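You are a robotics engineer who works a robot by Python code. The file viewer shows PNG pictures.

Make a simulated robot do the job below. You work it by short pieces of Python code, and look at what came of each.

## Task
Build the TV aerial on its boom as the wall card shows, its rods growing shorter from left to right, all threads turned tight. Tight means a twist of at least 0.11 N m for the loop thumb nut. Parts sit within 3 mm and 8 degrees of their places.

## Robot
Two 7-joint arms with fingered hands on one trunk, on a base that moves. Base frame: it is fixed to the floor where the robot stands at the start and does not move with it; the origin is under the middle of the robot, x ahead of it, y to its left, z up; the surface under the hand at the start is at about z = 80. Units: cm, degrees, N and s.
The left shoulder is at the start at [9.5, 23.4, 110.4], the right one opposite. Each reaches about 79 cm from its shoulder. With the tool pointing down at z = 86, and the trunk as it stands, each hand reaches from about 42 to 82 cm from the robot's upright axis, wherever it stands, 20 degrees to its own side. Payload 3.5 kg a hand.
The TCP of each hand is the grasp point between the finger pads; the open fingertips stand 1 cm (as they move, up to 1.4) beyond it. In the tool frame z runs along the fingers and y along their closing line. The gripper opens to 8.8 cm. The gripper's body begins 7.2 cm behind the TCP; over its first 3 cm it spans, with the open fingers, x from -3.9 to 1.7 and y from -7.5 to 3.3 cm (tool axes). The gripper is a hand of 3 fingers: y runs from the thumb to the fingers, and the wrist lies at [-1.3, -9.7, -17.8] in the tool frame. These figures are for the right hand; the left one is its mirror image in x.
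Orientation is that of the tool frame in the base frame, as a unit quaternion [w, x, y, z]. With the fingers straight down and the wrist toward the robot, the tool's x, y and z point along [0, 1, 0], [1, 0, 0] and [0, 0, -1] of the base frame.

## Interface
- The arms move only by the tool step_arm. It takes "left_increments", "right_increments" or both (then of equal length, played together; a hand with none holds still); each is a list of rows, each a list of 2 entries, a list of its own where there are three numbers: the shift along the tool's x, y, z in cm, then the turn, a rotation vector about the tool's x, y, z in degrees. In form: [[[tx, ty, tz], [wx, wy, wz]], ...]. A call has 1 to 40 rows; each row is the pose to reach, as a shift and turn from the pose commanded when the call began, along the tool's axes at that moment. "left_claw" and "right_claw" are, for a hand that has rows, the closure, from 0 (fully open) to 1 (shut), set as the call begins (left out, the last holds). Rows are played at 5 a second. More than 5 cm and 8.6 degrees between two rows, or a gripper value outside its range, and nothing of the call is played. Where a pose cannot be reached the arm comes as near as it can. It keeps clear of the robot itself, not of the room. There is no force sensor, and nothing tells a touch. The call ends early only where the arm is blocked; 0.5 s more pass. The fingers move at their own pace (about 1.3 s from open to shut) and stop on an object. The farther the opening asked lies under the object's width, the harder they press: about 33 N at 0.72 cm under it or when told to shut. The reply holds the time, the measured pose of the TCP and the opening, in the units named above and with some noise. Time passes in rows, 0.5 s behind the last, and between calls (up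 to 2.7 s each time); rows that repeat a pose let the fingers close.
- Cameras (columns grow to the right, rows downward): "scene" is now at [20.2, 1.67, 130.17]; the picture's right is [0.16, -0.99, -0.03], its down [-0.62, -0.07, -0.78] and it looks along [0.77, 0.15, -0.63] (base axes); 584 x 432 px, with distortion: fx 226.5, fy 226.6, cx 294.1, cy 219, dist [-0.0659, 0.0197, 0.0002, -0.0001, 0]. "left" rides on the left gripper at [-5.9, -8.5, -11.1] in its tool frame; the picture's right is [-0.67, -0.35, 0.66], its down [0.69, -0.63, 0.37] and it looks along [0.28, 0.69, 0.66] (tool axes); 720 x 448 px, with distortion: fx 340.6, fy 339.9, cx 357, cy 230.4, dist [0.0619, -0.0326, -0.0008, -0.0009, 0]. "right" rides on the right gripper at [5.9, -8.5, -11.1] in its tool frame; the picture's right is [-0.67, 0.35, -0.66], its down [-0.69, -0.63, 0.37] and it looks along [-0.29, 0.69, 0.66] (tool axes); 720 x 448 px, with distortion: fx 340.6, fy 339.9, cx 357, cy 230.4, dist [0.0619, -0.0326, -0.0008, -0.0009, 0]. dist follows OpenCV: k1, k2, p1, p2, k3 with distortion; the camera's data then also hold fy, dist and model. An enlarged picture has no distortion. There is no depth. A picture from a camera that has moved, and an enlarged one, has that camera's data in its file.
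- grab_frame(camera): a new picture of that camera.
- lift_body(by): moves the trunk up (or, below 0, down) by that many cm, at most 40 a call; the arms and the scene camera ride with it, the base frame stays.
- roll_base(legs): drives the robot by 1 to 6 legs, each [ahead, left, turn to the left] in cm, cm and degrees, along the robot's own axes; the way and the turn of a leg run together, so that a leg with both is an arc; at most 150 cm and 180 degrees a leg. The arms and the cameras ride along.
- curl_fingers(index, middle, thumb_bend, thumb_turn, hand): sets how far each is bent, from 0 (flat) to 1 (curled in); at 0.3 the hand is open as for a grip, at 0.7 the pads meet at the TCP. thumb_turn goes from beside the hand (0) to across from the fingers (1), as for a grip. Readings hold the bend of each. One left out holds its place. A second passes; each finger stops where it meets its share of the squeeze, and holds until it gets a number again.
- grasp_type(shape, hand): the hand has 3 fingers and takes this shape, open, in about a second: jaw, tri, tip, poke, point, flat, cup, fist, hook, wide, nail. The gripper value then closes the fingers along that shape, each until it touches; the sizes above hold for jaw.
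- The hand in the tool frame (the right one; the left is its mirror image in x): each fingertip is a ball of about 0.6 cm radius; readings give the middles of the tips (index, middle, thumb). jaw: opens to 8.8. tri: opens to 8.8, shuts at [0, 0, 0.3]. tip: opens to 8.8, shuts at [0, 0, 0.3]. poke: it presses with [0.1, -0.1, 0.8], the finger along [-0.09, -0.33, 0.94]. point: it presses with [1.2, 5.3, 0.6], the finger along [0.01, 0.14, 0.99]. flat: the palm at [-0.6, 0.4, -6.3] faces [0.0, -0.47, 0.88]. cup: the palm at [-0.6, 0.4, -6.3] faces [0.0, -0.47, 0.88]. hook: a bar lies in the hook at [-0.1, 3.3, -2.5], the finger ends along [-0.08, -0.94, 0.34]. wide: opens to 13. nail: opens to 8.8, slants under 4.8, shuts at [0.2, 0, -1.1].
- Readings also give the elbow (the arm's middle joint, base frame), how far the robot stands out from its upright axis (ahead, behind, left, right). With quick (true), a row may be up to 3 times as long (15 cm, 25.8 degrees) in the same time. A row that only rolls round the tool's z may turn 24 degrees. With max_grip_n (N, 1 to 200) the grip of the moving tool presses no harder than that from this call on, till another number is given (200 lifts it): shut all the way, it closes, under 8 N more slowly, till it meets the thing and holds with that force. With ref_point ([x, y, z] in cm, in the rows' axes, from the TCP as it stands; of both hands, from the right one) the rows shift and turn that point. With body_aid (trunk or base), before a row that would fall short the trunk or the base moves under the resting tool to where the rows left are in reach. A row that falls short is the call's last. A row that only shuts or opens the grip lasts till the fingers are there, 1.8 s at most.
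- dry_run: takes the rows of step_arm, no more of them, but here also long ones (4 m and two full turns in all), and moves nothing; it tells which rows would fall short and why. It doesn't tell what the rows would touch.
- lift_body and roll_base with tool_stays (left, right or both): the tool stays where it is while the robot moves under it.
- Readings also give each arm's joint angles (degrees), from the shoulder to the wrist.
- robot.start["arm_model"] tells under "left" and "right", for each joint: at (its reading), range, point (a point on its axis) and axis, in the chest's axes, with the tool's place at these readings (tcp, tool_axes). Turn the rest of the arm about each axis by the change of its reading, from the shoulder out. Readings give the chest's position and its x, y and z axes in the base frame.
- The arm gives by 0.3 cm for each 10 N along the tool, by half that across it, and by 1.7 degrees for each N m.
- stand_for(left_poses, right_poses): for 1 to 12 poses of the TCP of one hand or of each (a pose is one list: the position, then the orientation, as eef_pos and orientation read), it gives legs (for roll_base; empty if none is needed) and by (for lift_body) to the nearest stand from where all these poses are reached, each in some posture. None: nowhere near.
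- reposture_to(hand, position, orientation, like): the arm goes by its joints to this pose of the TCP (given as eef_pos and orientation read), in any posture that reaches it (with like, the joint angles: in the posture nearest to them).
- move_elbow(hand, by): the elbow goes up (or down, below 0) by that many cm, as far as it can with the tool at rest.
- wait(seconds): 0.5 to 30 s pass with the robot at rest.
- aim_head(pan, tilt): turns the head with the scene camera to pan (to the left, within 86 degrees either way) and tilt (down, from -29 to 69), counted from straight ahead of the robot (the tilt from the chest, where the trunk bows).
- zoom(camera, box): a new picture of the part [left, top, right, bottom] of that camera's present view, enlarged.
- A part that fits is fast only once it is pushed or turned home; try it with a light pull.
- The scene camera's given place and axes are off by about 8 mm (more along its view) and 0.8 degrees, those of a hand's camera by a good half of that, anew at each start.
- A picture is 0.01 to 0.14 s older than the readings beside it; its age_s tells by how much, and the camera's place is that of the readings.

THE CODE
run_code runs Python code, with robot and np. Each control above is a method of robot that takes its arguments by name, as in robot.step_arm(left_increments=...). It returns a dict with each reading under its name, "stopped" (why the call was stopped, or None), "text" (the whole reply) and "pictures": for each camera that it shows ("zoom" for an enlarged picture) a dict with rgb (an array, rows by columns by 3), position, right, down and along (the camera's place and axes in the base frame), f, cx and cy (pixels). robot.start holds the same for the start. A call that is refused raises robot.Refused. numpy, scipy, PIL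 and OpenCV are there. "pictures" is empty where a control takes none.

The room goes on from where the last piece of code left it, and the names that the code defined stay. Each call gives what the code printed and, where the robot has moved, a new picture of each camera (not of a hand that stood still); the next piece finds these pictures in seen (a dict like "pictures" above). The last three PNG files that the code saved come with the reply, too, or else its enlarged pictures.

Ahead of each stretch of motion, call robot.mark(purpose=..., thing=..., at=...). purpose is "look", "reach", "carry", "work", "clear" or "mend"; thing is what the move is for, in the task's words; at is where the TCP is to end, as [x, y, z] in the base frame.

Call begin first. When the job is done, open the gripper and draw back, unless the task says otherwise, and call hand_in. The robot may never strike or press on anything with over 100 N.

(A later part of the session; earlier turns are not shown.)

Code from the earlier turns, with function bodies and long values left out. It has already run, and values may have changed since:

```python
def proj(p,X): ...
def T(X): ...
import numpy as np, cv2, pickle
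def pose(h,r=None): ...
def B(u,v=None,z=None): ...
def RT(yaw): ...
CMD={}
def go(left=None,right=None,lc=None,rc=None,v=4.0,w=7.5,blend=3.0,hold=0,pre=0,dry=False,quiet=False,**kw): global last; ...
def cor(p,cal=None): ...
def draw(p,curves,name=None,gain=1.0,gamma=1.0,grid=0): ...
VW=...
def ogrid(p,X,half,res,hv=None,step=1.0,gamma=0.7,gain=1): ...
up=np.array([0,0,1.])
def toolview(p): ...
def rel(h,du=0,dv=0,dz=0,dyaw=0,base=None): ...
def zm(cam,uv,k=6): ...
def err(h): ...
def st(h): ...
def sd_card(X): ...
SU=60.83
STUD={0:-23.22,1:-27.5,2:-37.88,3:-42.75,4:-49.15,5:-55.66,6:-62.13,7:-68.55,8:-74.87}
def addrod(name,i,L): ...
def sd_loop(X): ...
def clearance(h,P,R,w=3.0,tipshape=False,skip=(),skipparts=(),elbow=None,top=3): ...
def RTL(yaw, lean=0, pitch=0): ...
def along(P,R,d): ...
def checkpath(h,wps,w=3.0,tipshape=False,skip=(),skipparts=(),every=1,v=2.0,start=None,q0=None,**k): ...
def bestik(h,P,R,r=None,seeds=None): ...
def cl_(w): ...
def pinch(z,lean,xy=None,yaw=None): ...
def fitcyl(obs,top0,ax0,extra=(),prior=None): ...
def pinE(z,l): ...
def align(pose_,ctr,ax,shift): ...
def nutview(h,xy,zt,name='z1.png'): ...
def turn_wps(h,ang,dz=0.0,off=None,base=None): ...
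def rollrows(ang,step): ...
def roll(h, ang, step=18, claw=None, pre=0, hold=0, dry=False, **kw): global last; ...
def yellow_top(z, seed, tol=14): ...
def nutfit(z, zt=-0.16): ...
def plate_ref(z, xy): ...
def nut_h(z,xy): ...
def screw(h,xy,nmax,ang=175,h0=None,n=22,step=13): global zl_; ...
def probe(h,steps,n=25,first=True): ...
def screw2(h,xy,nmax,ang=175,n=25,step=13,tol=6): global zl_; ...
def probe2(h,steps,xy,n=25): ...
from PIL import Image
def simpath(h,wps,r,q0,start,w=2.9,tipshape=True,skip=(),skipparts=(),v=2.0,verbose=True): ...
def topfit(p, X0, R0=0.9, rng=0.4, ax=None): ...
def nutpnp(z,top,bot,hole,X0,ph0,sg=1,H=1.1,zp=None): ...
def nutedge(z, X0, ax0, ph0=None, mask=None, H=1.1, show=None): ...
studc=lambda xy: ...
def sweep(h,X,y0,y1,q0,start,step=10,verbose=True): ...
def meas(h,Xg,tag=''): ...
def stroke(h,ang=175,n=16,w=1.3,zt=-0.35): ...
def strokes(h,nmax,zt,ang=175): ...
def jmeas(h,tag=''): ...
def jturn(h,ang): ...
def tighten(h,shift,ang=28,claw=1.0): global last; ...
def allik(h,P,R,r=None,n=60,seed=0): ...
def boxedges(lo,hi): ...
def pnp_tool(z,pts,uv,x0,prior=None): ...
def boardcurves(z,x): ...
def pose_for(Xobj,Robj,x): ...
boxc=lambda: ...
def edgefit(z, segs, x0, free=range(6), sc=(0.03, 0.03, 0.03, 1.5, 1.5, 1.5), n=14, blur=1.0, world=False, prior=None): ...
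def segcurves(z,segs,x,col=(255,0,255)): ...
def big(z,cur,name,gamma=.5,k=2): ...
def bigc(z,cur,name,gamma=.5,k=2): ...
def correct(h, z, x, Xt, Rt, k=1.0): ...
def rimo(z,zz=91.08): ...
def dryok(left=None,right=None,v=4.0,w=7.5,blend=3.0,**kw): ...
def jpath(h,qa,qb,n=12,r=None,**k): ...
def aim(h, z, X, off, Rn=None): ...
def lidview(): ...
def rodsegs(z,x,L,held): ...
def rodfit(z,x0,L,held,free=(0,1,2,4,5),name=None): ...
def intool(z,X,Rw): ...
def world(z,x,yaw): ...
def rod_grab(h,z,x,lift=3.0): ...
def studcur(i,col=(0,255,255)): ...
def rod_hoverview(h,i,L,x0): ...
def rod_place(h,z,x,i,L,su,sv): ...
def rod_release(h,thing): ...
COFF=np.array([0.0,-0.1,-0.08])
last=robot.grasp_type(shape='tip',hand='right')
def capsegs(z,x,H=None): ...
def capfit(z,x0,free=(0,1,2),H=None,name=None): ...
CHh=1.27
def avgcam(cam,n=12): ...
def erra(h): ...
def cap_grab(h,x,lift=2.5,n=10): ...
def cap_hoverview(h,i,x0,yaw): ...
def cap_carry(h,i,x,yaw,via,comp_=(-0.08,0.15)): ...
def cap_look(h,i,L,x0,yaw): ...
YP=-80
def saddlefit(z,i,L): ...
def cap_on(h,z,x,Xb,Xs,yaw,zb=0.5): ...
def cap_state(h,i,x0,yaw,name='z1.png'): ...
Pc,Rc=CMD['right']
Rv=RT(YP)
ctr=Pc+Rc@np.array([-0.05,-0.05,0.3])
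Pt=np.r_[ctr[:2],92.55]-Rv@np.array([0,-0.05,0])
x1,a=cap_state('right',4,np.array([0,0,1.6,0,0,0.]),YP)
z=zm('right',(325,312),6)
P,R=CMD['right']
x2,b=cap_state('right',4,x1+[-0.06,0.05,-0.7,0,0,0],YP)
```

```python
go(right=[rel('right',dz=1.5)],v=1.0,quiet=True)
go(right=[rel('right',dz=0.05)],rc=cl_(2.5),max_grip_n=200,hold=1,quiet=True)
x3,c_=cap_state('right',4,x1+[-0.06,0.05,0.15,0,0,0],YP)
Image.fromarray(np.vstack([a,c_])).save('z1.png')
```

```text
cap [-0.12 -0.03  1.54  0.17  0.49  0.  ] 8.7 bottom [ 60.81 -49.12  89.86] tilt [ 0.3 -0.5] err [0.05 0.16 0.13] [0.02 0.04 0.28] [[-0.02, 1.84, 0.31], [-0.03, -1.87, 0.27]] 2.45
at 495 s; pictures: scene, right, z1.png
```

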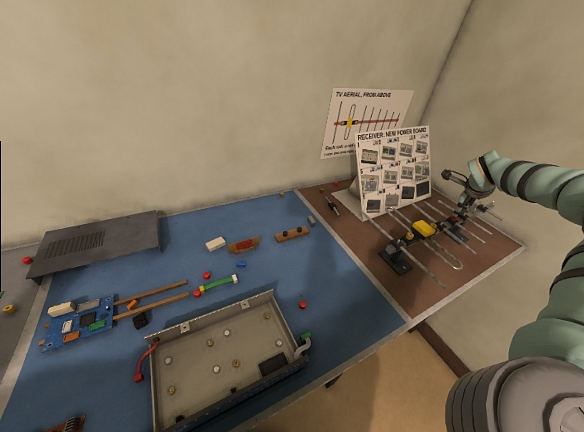

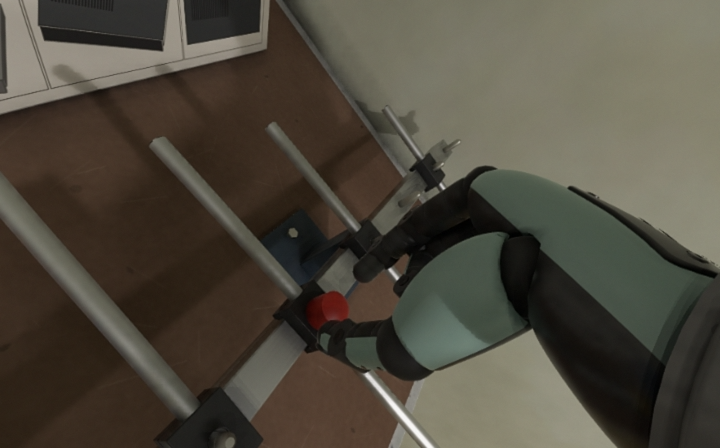

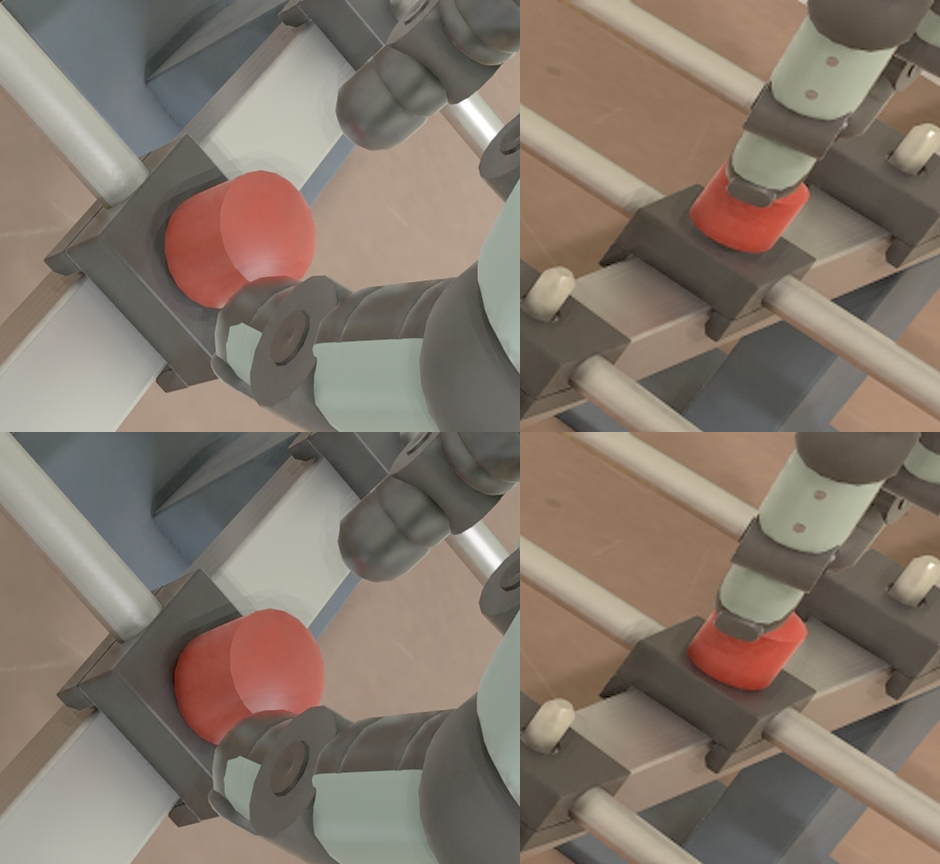

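```python
def cap_pull(h,x,i,yaw):
    P,R=CMD[h]; d=x[:3]-np.array([0,-0.12,-0.2])
    go(**{h:[(P+R@np.array([d[0],d[1],d[2]-1.2]),R),(P+R@d,R)]},v=1.5,blend=0.5,quiet=True)
    go(**{h:[rel(h,dz=0.45)],('rc' if h=='right' else 'lc'):cl_(1.1)},pre=2,v=0.5,max_grip_n=10,quiet=True)
    return cap_state(h,i,np.array([0,-0.12,0.0,0,0,0]),yaw,None)
x4,d_=cap_pull('right',x3,4,YP)
Image.fromarray(np.vstack([c_,d_])).save('z1.png')
```

```text
cap [ 0.01 -0.06 -0.35  2.63 -0.89  0.  ] 9.1 bottom [ 60.84 -49.12  90.51] tilt [2.  1.7] err [0.1  0.16 0.17] [-0.08  0.16  0.26] [[0.03, 1.12, 0.23], [-0.07, -1.19, 0.21]] 1.67
at 498 s; pictures: scene, right, z1.png
```

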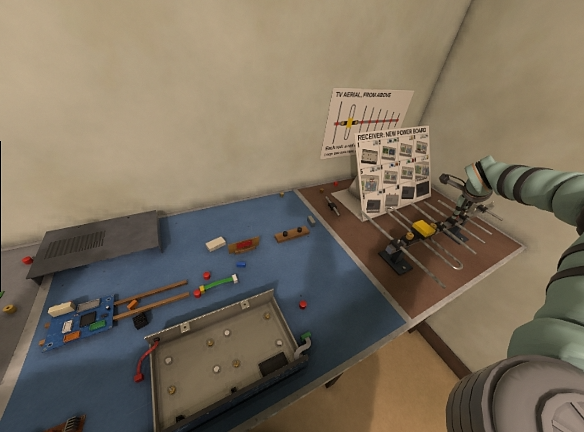

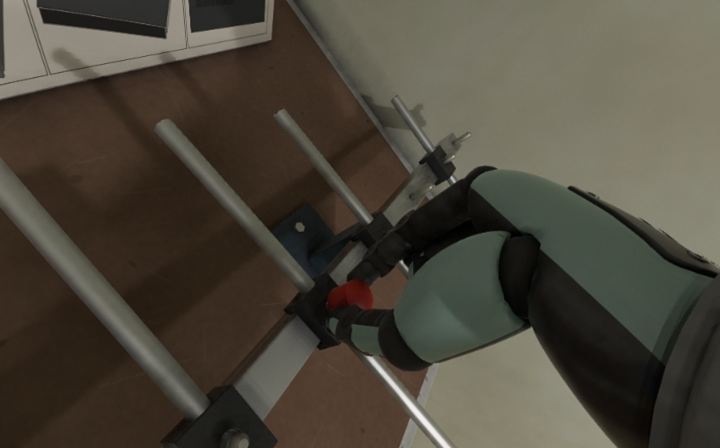

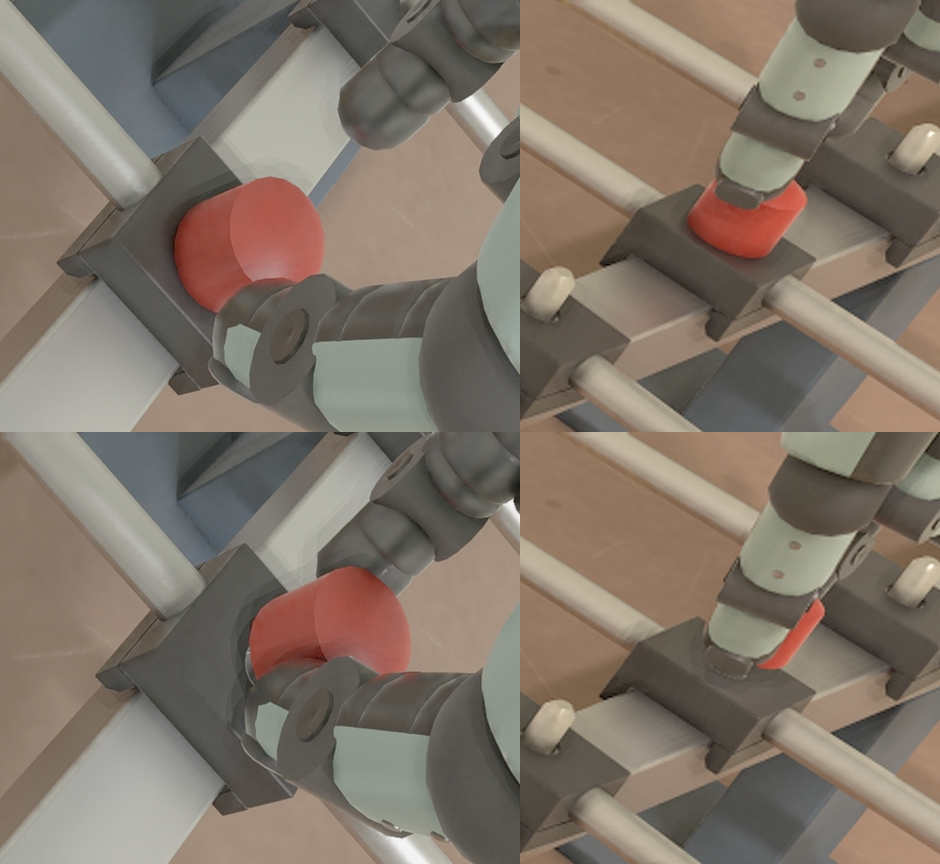

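```python
robot.mark(purpose='mend',thing='red cap',at=[float(v) for v in B(SU,STUD[4],91.8)])
go(right=[rel('right',dz=0.9),rel('right',dz=-0.42)],v=0.7,blend=0.02,quiet=True)
x5,a=cap_state('right',4,x4,YP,None)
go(right=[rel('right',dz=0.02),rel('right',dz=1.55)],rc=cl_(2.4),pre=2,v=1.2,blend=0.01,max_grip_n=200,quiet=True)
go(right=[rel('right',dz=-0.02)],rc=cl_(0.1),hold=1,quiet=True)
x6,b=cap_state('right',4,x5+[0,0,1.55,0,0,0],YP,None)
Image.fromarray(np.vstack([a,b])).save('z1.png')
```

```text
cap [ 0.05 -0.04 -0.38  2.1   0.35  0.  ] 9.0 bottom [ 60.88 -49.08  90.11] tilt [2.1 0.5] err [0.08 0.23 0.17] [0.02 0.2  0.24] [[0.03, 1.12, 0.23], [0.01, -1.15, 0.18]] 1.73
cap [ 0.09 -0.15  1.19  0.46  0.42  0.  ] 10.0 bottom [ 60.91 -49.24  90.02] tilt [ 0.6 -0.3] err [ 0.07 -0.01  0.11] [-0.04  0.08  0.28] [[0.36, -0.96, -0.21], [-0.49, 0.37, -0.17]] 0.01
at 504 s; pictures: scene, right, z1.png
```

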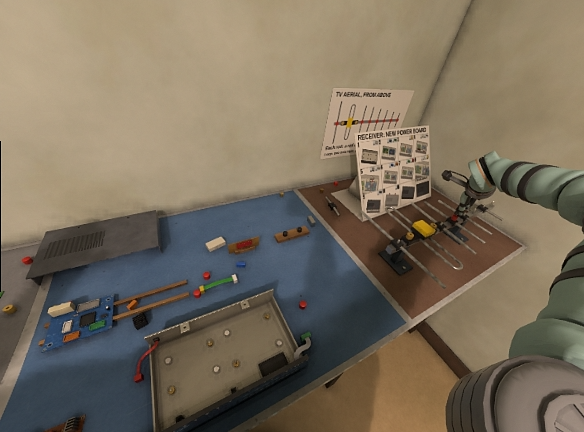

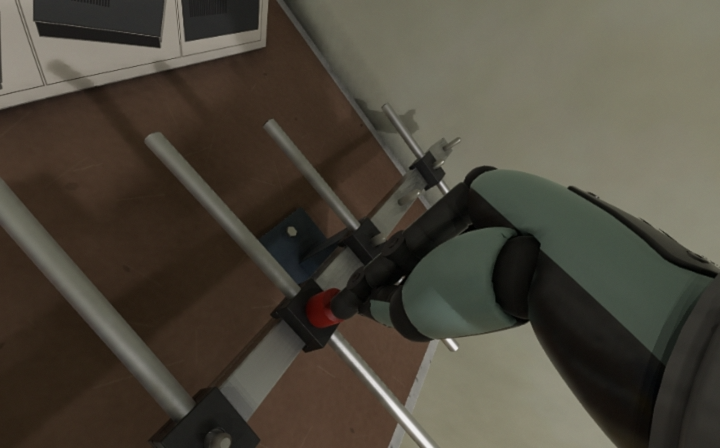

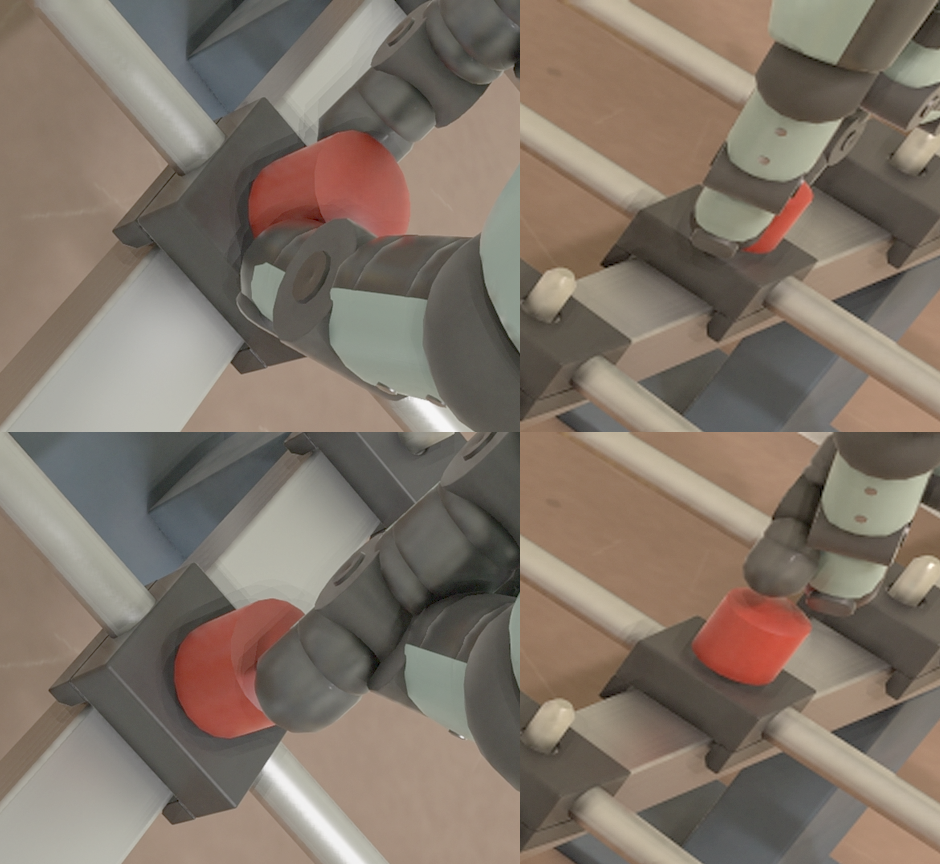

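```python
P,R=CMD['right']
go(right=[(P+up*0.4,R),(P+R@np.array([0.07,-0.15-1.83,-0.2]),R)],rc=cl_(2.4),v=0.8,blend=0.1,quiet=True)
def snap(i):
    sp=dict(robot.grab_frame(camera='scene')['pictures']['scene'],cam='scene'); return zm('scene',UVS,16)
sp=dict(robot.grab_frame(camera='scene')['pictures']['scene'],cam='scene'); UVS=proj(cor(sp),B(SU,STUD[4],90.8))
zs0=snap(4); zh0=zm('right',(345,285),3.5); print(last['right_fingertips'][::2])
x7,s=capfit(zh0,np.array([0.02,1.83,1.4,0,0,0])); print(x7,s)
Image.fromarray(np.hstack([draw(zh0,[],gamma=.5,grid=50)[:432],draw(zs0,[],gamma=.6,grid=50)[:432]])).save('z1.png')
```

```text
[[0.0, 1.79, 0.34], [0.04, -1.86, 0.24]]
[0.01 1.96 1.43 0.   0.   0.  ] 10.193412532394612
at 508 s; pictures: scene, right, z1.png
```

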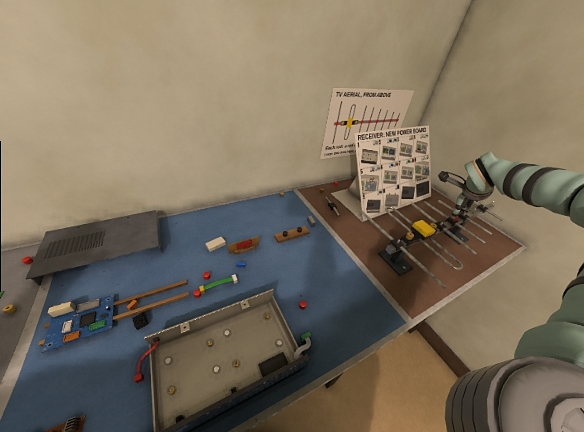

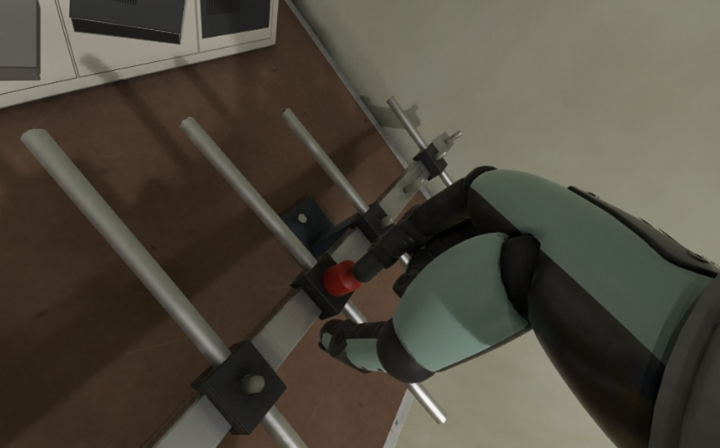

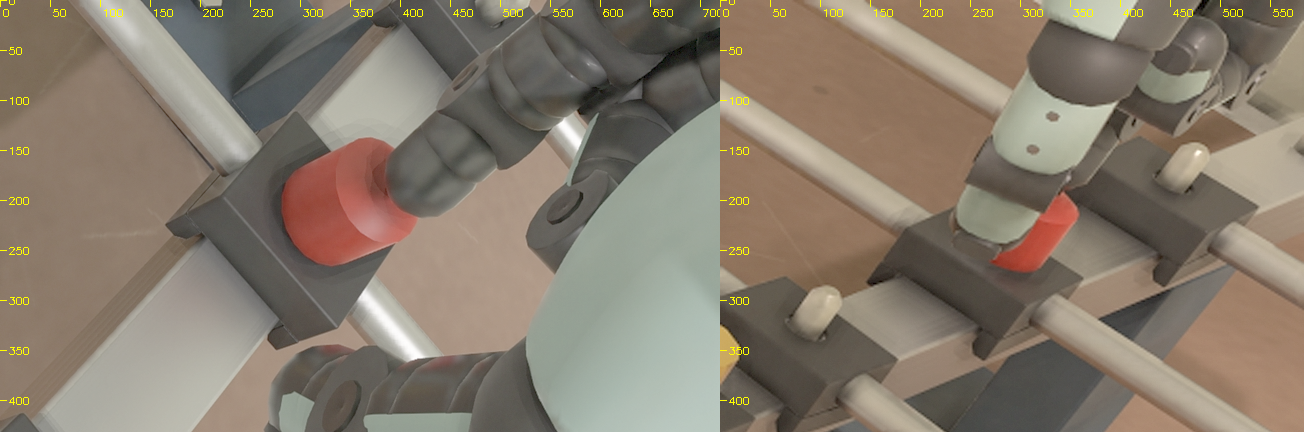

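```python
def shift(za,zb,box,m=110):
    A=np.asarray(za['rgb']).astype(np.float32); Bm=np.asarray(zb['rgb']).astype(np.float32); x0,y0,x1,y1=box
    X0,Y0=max(0,x0-m),max(0,y0-m); r=cv2.matchTemplate(Bm[Y0:y1+m,X0:x1+m],A[y0:y1,x0:x1],cv2.TM_CCOEFF_NORMED); j,i=np.unravel_index(r.argmax(),r.shape)
    f=lambda a,b,c:0.5*(a-c)/(a-2*b+c)
    return np.array([X0+i+f(*r[j,i-1:i+2])-x0,Y0+j+f(*r[j-1:j+2,i])-y0])
def gap(z,x0,i,L):
    import io,contextlib
    x,s=capfit(z,x0,free=(0,1,2))
    with contextlib.redirect_stdout(io.StringIO()): xs,s2,sg=saddlefit(z,i,L)
    # cap bottom taken on the saddle's axis: intersect its line of sight with that axis
    o=toolview(z)['position']; b=x[:3]+[0,0,CHh]; d=b-o; t=((xs[:2]-o[:2])@d[:2])/(d[:2]@d[:2]); return x,xs,xs[2]-(o[2]+t*d[2])
x7,xs0,g=gap(zh0,x7,4,21); print('start gap',round(g,2),'saddle',xs0[:3].round(2)); tot=0; ims=[]
for dz in (0.85,0.4,0.4):
    tot+=dz; go(right=[rel('right',dz=-dz)],v=0.5,quiet=True)
    zh=zm('right',(345,285),3.5); x7,xs,g=gap(zh,x7-[0,0,min(dz,x7[2]-0.9),0,0,0],4,21)
    print('cmd',round(tot,2),'moved',round(xs0[2]-xs[2],2),'gap',round(g,2),'cap',x7[:3].round(2),'index',last['right_fingertips'][0],'err',T(err('right')[0]),T(pose('right')[0]-CMD['right'][0]))
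    ims.append(np.vstack([draw(zh,[],gamma=.5)[60:380,150:560],draw(snap(4),[],gamma=.6)[60:380,100:510]]))
    if abs(last['right_fingertips'][0][0])>0.5: break
Image.fromarray(np.hstack(ims)).save('z1.png')
```

```text
start gap 0.19 saddle [0.04 1.95 2.86]
cmd 0.85 moved 0.33 gap -0.07 cap [-0.03  1.83  1.2 ] index [0.0, 1.65, 0.32] err [0.09 0.22 0.62] [-0.1   0.24  0.82]
cmd 1.25 moved 0.41 gap 0.06 cap [-0.09  1.98  1.15] index [-0.05, 1.8, 0.3] err [0.06 0.33 0.93] [0.06 0.36 1.12]
cmd 1.65 moved 0.41 gap 0.06 cap [-0.12  1.98  1.16] index [0.0, 1.72, 0.35] err [0.16 0.32 1.43] [0.07 0.33 1.48]
at 511 s; pictures: scene, right, left, z1.png
```

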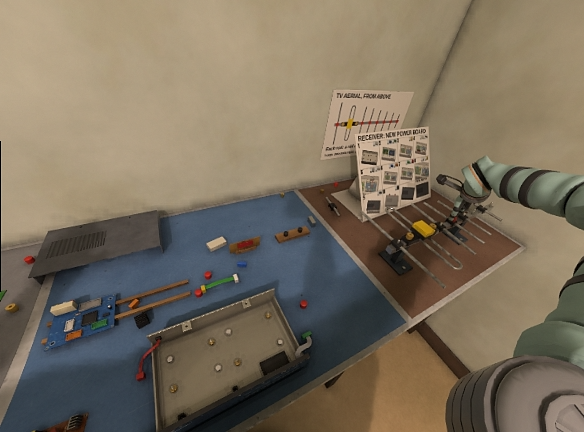

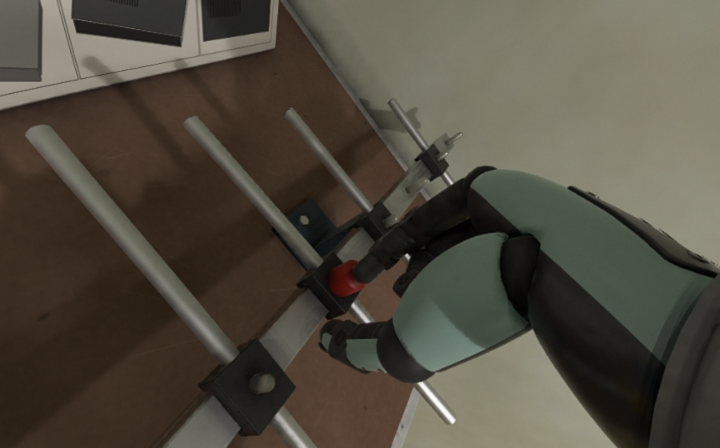

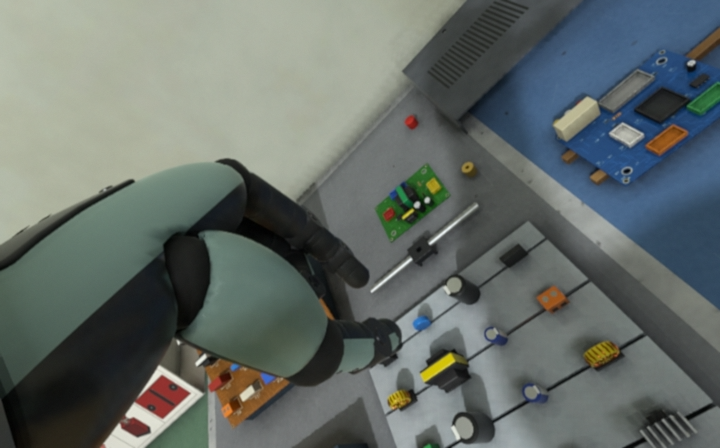

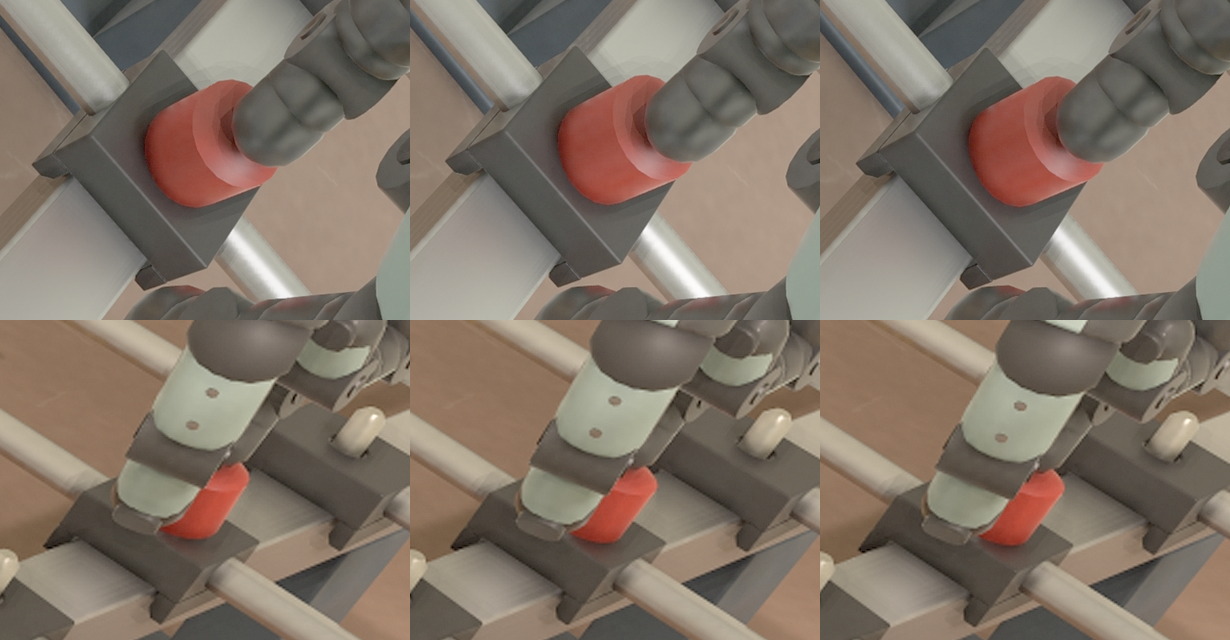

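```python
import inspect
print(T(CMD['right'][0]), T(pose('right')[0]))
robot.mark(purpose='work',thing='red cap',at=[float(v) for v in CMD['right'][0]+up*1.7])
P,R=CMD['right']
go(right=[(P+up*1.75,R),(P+up*1.75+R@np.array([0,1.85,0]),R)],v=2.0,blend=0.3,quiet=True)
x,im=cap_state('right',4,np.array([0,-0.1,1.3,0,0,0]),-80)
z=zm('right',(330,305),5); print(gap(z,x,4,21)); Image.fromarray(draw(z,[],gamma=.6)).save('z2.png')
```

```text
[ 60.49 -47.44  90.92] [ 60.55 -47.11  92.4 ]
cap [-0.03  0.06  1.7   0.66  0.11  0.  ] 9.6 bottom [ 60.97 -49.19  89.94] tilt [0.5 0. ] err [0.19 0.12 0.24] [0.02 0.07 0.28] [[0.0, 1.72, 0.35], [0.04, -1.86, 0.24]] 2.6
(array([-0.03,  0.04,  1.67,  0.66,  0.11,  0.  ]), array([ 0.02,  0.04,  2.98,  0.14, -0.12,  8.46]), np.float64(0.06380598440246077))
at 512 s; pictures: scene, right, left, z1.png, z2.png
```

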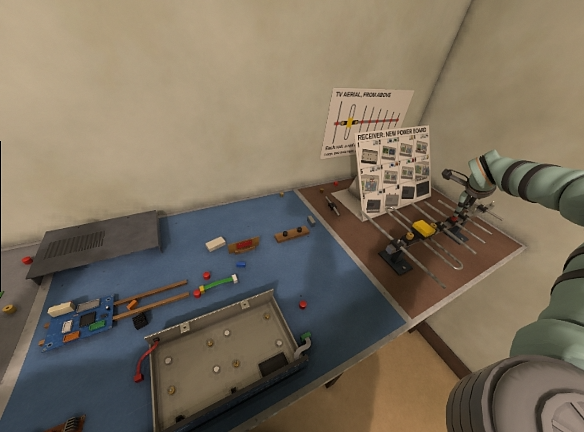

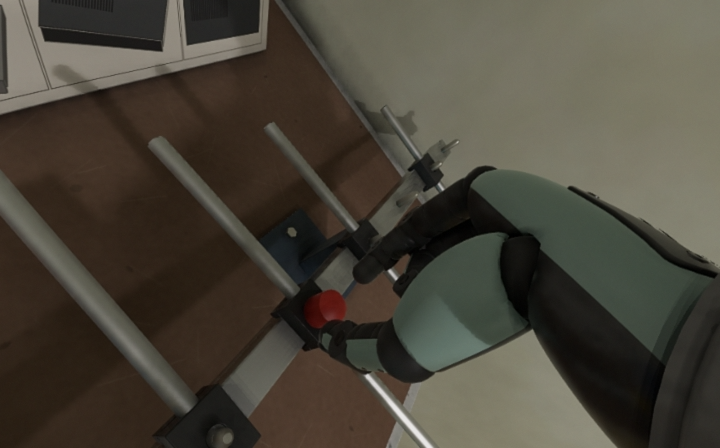

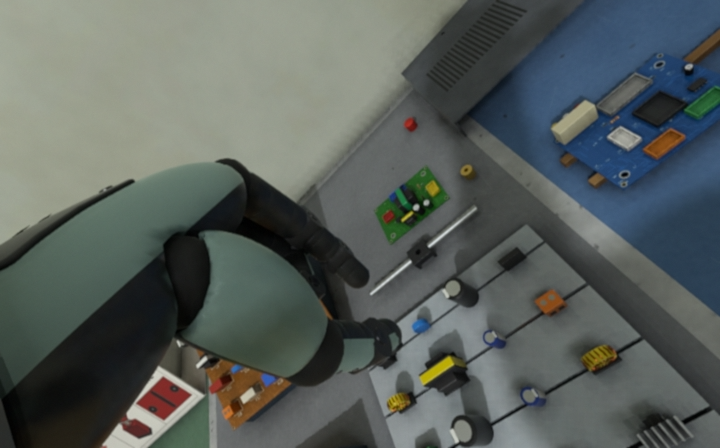

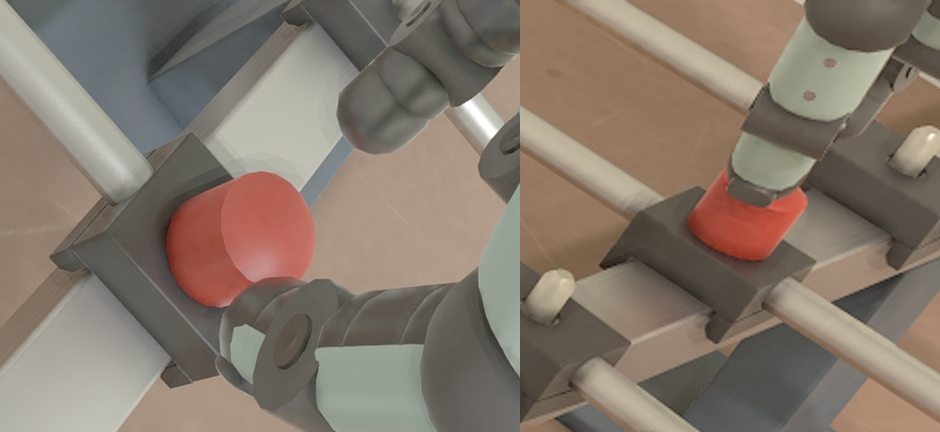

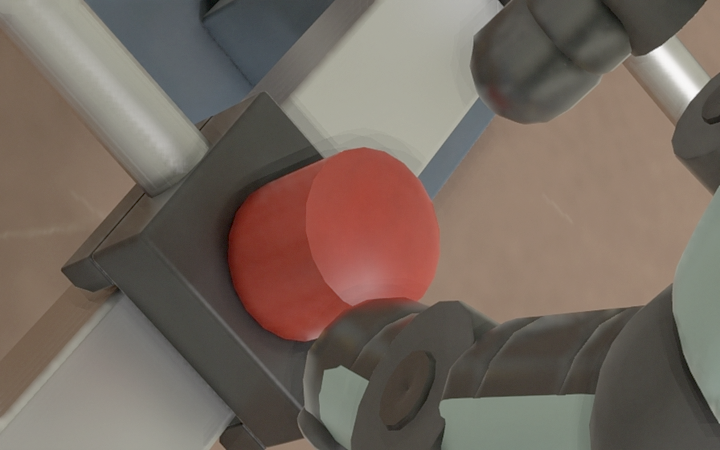

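```python
def cap_pull(h,x,i,yaw,n=3,dz=0.5):
    P,R=CMD[h]; d=x[:3]-np.array([0,-0.1,-0.1])
    go(**{h:[(P+R@np.array([d[0],d[1],d[2]-1.2]),R),(P+R@d,R)]},v=1.5,blend=0.5,quiet=True)
    go(**{h:[rel(h,dz=dz)],('rc' if h=='right' else 'lc'):cl_(1.1)},pre=5,v=0.4,max_grip_n=n,quiet=True)
    return cap_state(h,i,np.array([0,-0.1,0.2,0,0,0]),yaw,'z1.png')
x,im=cap_pull('right',x,4,-80)
print(last['text'][:600])
```

```text
cap [ 0.04 -0.18  0.19  0.73  0.33  0.  ] 8.6 bottom [ 60.79 -49.19  89.96] tilt [ 0.8 -0.1] err [-0.02  0.03  0.05] [0.04 0.08 0.16] [[0.07, 1.13, 0.25], [0.0, -1.59, 0.33]] 1.54
time_s: 515.5
left_eef_pos: [43.16, 83.74, 103.21]
left_orientation: [0.002, 0.593, 0.805, 0.0]
left_gripper_width: 1.81
left_shape: tip
left_bend: [0.61, 0.93, 0.62, 1.0]
left_fingertips: [[-0.1, 1.47, 0.31], [0.68, -0.32, -3.97], [0.03, -1.62, 0.25]]
left_joint angles: [113.0, 118.5, -90.1, 124.8, 109.2, -71.3, 54.5]
left_elbow: [4.7, 85.53, 119.09]
right_eef_pos: [71.54, -31.91, 91.53]
right_orientation: [0.001, 0.977, 0.214, 0.003]
right_gripper_width: 1.54
right_shape: tip
right_bend: [0.65, 0.97, 0.62, 1.0]
right_fingertips: [[0.07, 1.13, 0.25], [-0.69, -0.26, -4.44], [0.0, -1.59, 0.33]]
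at 516 s; pictures: scene, right, z1.png
```

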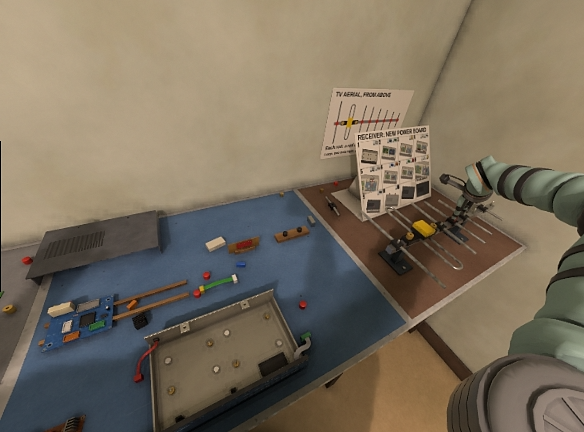

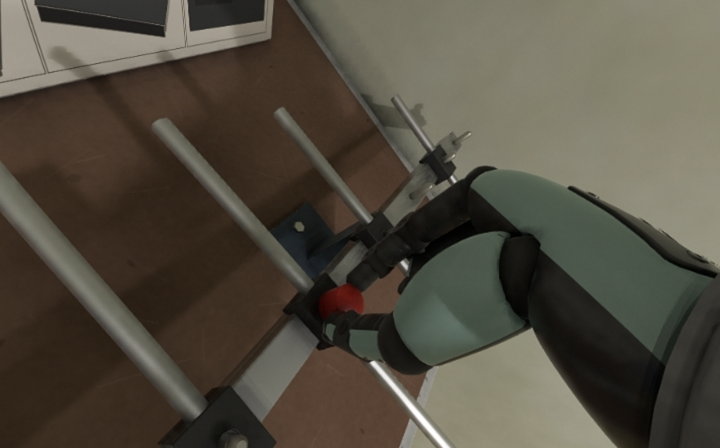

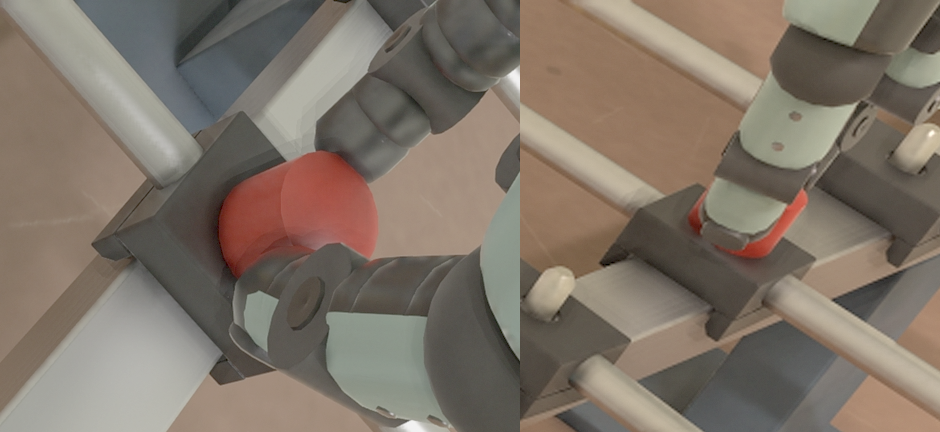

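```python
ims=[]
for k in ['SO','SN','S0','SL','SK']:
    p=VW[k]
    try:
        c=cor(p); print(k,T(c['position']),proj(c,B(48.2,43.8,80.6)))
    except Exception as e: print(k,e)
im=ogrid(cor(VW['SO']),B(55,42,80.6),14,0.04,hv=16,step=2)
Image.fromarray(im).save('z1.png')
Image.fromarray(np.asarray(VW['SO']['rgb'])).resize((1168,864)).save('z2.png')
print({k:last[k] for k in last if k not in ('pictures','text')})
```

```text
SO [ 39.4   33.31 130.02] [ 868.68 1134.3 ]
SN [ 30.31  -7.88 129.81] [ -99.69 1176.18]
S0 [ 20.12  -4.26 130.51] [ 87.33 329.5 ]
SL [ 25.74   1.27 116.62] [265.72 210.91]
SK [ 33.22 -30.93 132.  ] [ 8963.06 -5943.39]
{'stopped': None, 'time_s': 515.5, 'left_eef_pos': [43.16, 83.74, 103.21], 'left_orientation': [0.002, 0.593, 0.805, 0.0], 'left_gripper_width': 1.81, 'left_shape': 'tip', 'left_bend': [0.61, 0.93, 0.62, 1.0], 'left_fingertips': [[-0.1, 1.47, 0.31], [0.68, -0.32, -3.97], [0.03, -1.62, 0.25]], 'left_joint angles': [113.0, 118.5, -90.1, 124.8, 109.2, -71.3, 54.5], 'left_elbow': [4.7, 85.53, 119.09], 'right_eef_pos': [71.54, -31.91, 91.53], 'right_orientation': [0.001, 0.977, 0.214, 0.003], 'right_gripper_width': 1.54, 'right_shape': 'tip', 'right_bend': [0.65, 0.97, 0.62, 1.0], 'right_fingertips': [[0.07, 1.13, 0.25], [-0.69, -0.26, -4.44], [0.0, -1.59, 0.33]], 'right_joint angles': [96.1, 106.3, -116.7, 61.6, -108.9, 57.8, -129.4], 'right_elbow': [40.54, -12.98, 117.4], "right joints allow a turn about the tool's z of": [50.0, -30.0], 'trunk travel left (down, up)': [-17.4, 28.0], 'robot x, y, heading': [11.59, 33.27, 16.7], 'stands out': [48.4, 26.2, 59.5, 83.2], 'chest position': [15.17, 34.12, 109.27], 'chest axes': [[0.9368, 0.2804, -0.2094], [-0.2865, 0.9581, 0.0009], [0.2009, 0.0592, 0.9778]], 'head pan, tilt': [-30.0, 30.1]}
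at 516 s; pictures: z1.png, z2.png
```

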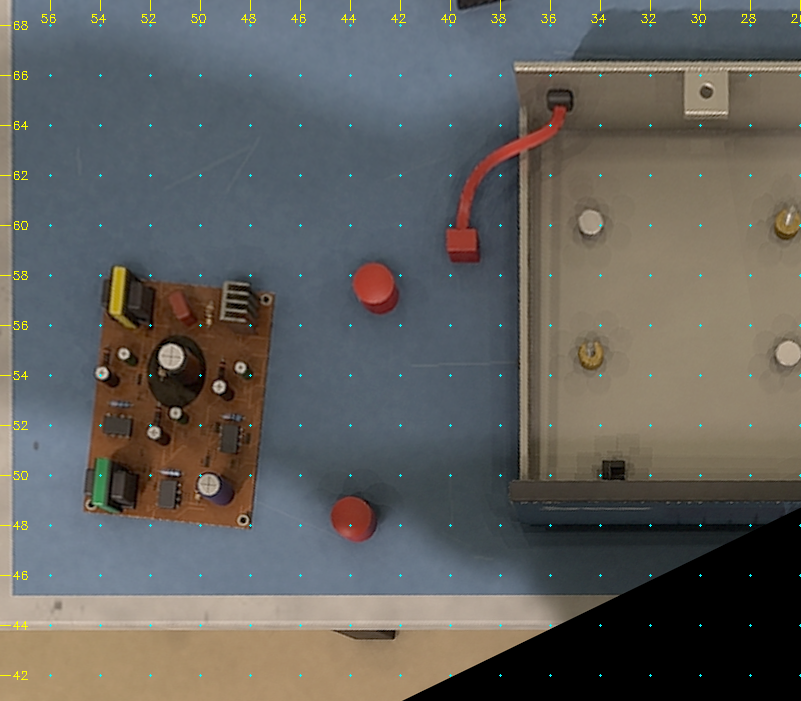

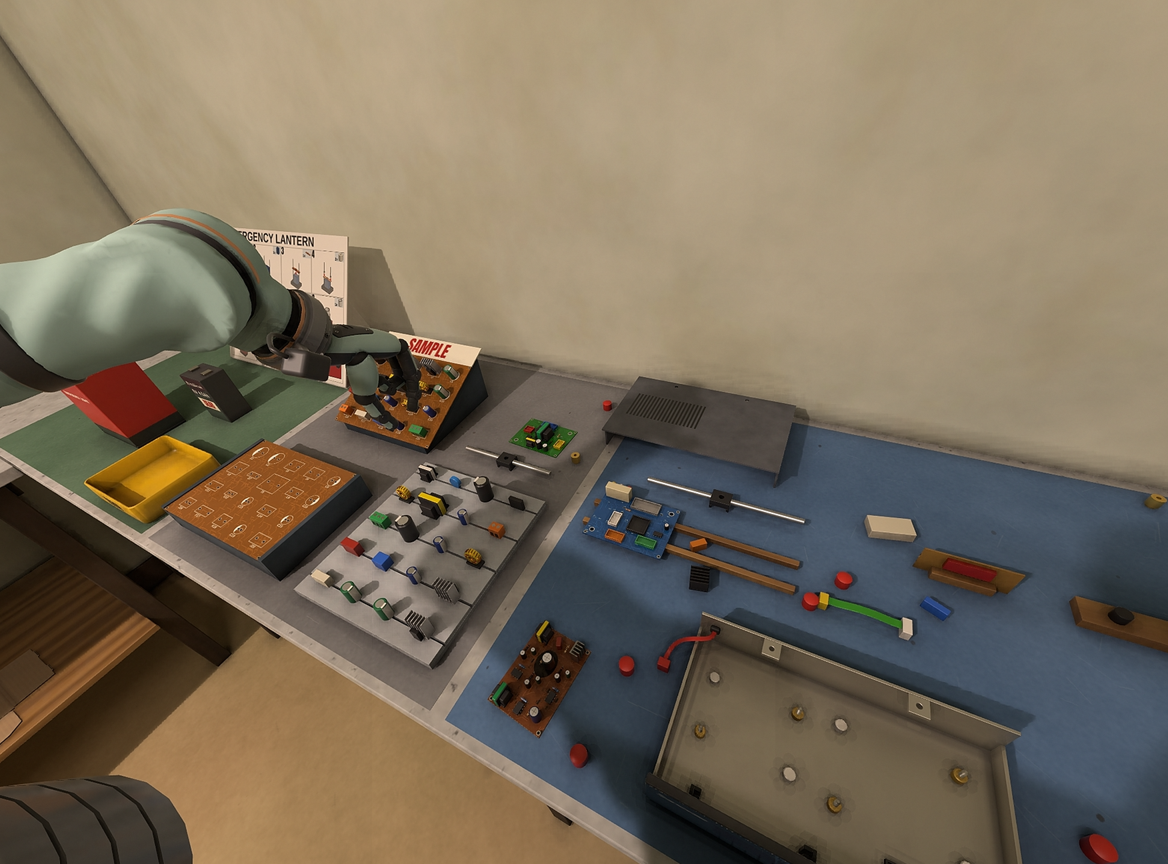

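```python
XE=B(48.2,43.8,81.27)
P0,R0=CMD['right']
for yE in (60,70,80):
    Re=RT(yE); Pe=XE-Re@COFF
    wp=[(P0+up*3.0,R0),(B(61,-40,99),RT(-70)),(B(63,-15,100),RT(-30)),(B(62,12,98),RT(20)),(B(53,35,92),RT(yE-12)),(Pe+up*5,Re),(Pe+up*1.9,Re)]
    print(yE,dryok(right=wp+[(Pe,Re)]))
    simpath('right',wp+[(Pe,Re)],last,last['right_joint angles'],CMD['right'],w=2.9)
```

```text
60 (29, 'every row is in reach')
right short 3.3 margin 3 q [135.0, 5.0, -116.0, 119.0, -161.0, 47.0, -67.0] elb [ 53.  21. 123.] [(-0.07, 'pcb', 'index', 55), (0.29, 'table', 'indextip', 55), (1.04, 'studs', 'thumbtip', 0), (1.25, 'rod4', 'thumbtip', 0), (1.85, 'chassis', 'thenar', 55), (2.11, 'boom', 'indextip', 0), (2.6, 'frontpanel', 'thenar', 55), (2.97, 'rod5', 'indextip', 0)]
70 (29, 'every row is in reach')
right short 2.9 margin 3 q [128.0, 10.0, -114.0, 119.0, -161.0, 42.0, -81.0] elb [ 56.  18. 121.] [(-0.19, 'pcb', 'index', 55), (0.29, 'table', 'indextip', 55), (1.04, 'studs', 'thumbtip', 0), (1.25, 'rod4', 'thumbtip', 0), (1.68, 'chassis', 'thenar', 55), (2.11, 'boom', 'indextip', 0), (2.25, 'frontpanel', 'thenar', 55), (2.97, 'rod5', 'indextip', 0)]
80 (29, 'every row is in reach')
right short 2.5 margin 3 q [128.0, 11.0, -115.0, 117.0, -161.0, 33.0, -87.0] elb [ 56.  17. 121.] [(-0.25, 'pcb', 'index', 55), (0.29, 'table', 'indextip', 55), (1.04, 'studs', 'thumbtip', 0), (1.25, 'rod4', 'thumbtip', 0), (1.59, 'chassis', 'thenar', 55), (2.06, 'frontpanel', 'thenar', 55), (2.11, 'boom', 'indextip', 0), (2.97, 'rod5', 'indextip', 0)]
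at 516 s; pictures: scene
```

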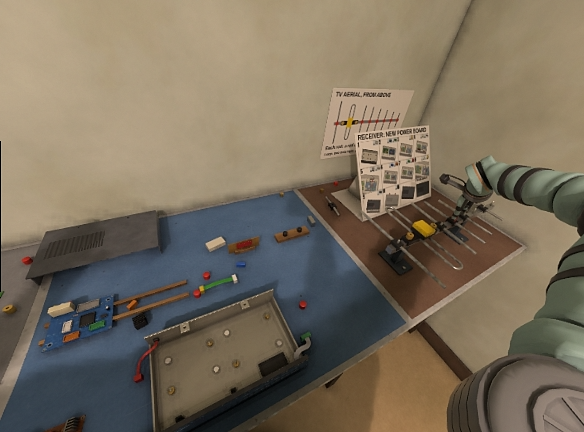

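```python
yE=65; Re=RT(yE); Pe=XE-Re@COFF
robot.mark(purpose='clear',thing='red cap',at=[float(v) for v in P0+up*3])
go(right=[(P0+up*0.3,R0)],rc=cl_(2.9),pre=1,quiet=True,max_grip_n=10)
robot.mark(purpose='reach',thing='red cap',at=[float(v) for v in Pe])
wp=[(P0+up*3.5,R0),(B(61,-40,99),RT(-70)),(B(63,-15,100),RT(-30)),(B(62,12,98),RT(20)),(B(53,35,92),RT(yE-12)),(Pe+up*5,Re),(Pe+up*1.9,Re)]
go(right=wp)
z=zm('right',(330,305),3.5); x,s=capfit(z,intool(z,XE,Re)*np.array([1,1,1,0,0,0]),free=(0,1),name='z1.png'); print(x,s,world(z,x,yE))
x2,s2=capfit(z,x,free=(0,1,2)); print(x2,s2)
```

```text
t=525.1 stop=None
 left: T=[ 63.45  69.96 103.21] rot=[-0.1 -0.2  2.2] w=1.81 q=[113, 118, -90, 125, 109, -71, 55] elb=[ 27.  82. 119.]
 right: T=[48.24 44.03 82.96] rot=[-0.3 -0.  64.9] w=2.92 q=[93, 17, -86, 122, -163, 81, -133] elb=[ 60.  10. 105.]
 base T=[19.81 29.14] hd=16.7 chest=[ 23.33  29.25 109.48] cx=[0.937, 0.2799, -0.2089] travel=[-17.4, 28.1] out=[48.4, 26.2, 59.8, 30.0]
  err right [-0.    0.13 -0.13] [-0.25 -0.21 -0.1 ]
[-0.06 -0.26  1.55  0.    0.    0.  ] 9.554262378605557 (array([48.33, 43.67, 81.27]), array([-0.36, -0.17, -0.02]))
[-0.14 -0.15  1.72  0.    0.    0.  ] 9.933921746941234
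at 525 s; pictures: scene, right, z1.png
```

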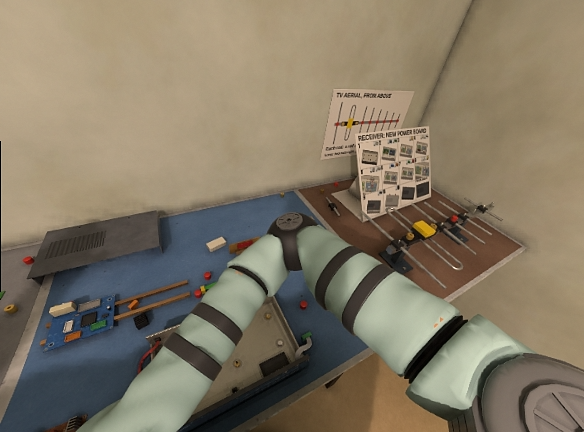

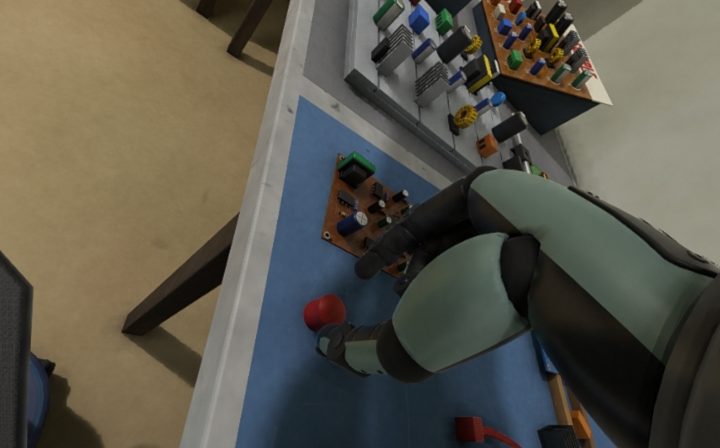

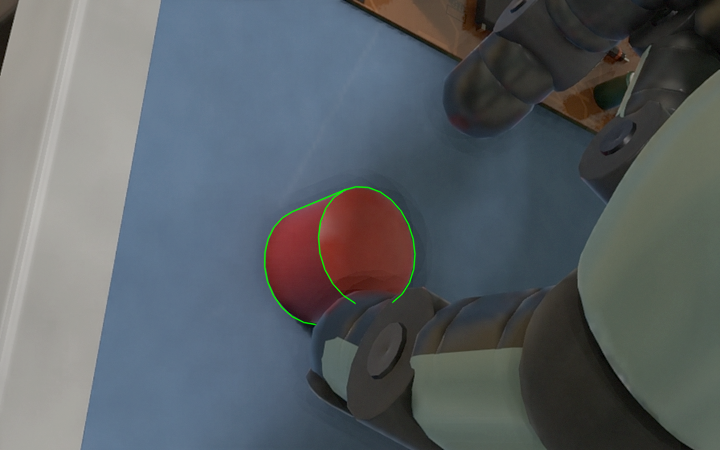

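```python
xg=x*0.25+x2*0.75
z,x=cap_grab('right',xg)
```

```text
[[0.1, 1.07, 0.23], [-0.04, -1.16, 0.24]] 1.4
held [ 0.2  -0.01 -0.21  4.24  0.76  0.  ] 9.3
at 529 s; pictures: scene, right, z3.png
```

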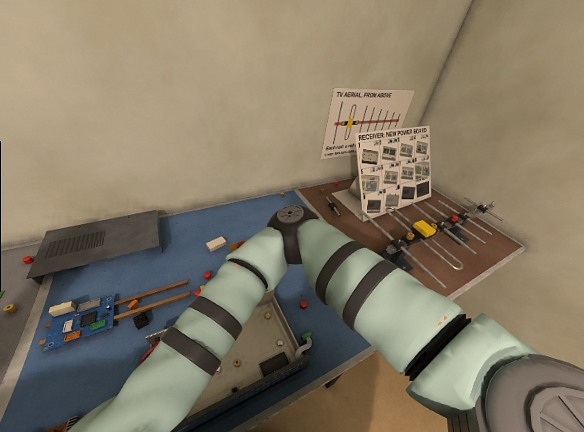

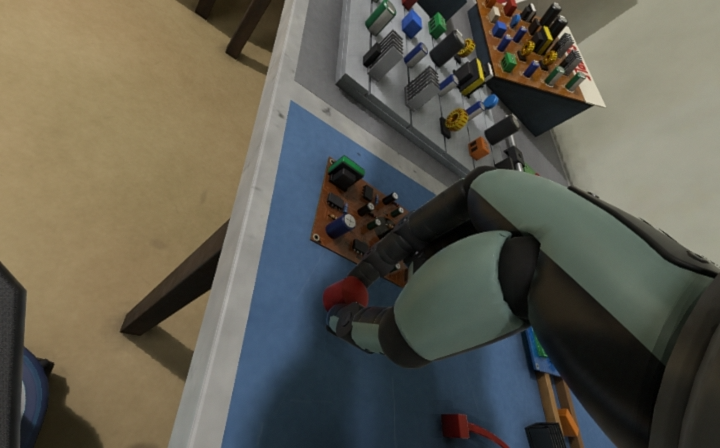

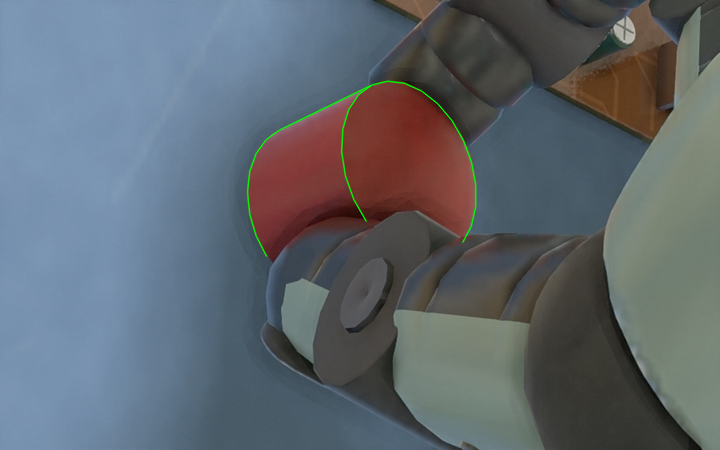

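```python
yaw=-60
Rp=RT(yaw); Pp=B(SU,STUD[3],91.15)-Rp@np.array([0,1.85,0.95])
print(clearance('right',Pp,Rp,2.4,True,skip=('studs',),top=5))
P,R=CMD['right']
via=[(P+up*4,R),(B(53,35,93),RT(53)),(B(62,12,98),RT(20)),(B(63,-15,99),RT(-30))]
ok=cap_carry('right',3,x,yaw,via)
if ok: z,x,Xb,Xs=cap_look('right',3,24,x,yaw)
```

```text
[(1.22, 'nutB', 'thumbtip'), (1.3, 'rodd', 'indextip'), (1.46, 'loop', 'thumbtip'), (2.3, 'boom', 'indextip'), (3.63, 'lidon', 'thumbtip')]
every row is in reach
cap [ 0.27  0.08 -0.29  4.87 -0.6   0.  ] 9.4 bottom [ 60.83 -42.52  91.7 ] tilt [0.3 2.1]
  depth scores [6.4 6.7 7.  7.3 6.9 6.4 6.1 5.7 6. ] dz -0.1
stud [ 60.76 -42.62  89.97] 7.3 offset [-0.07 -0.1  -1.73] err [0.02 0.1  0.14]
at 536 s; pictures: scene, right, z1.png
```

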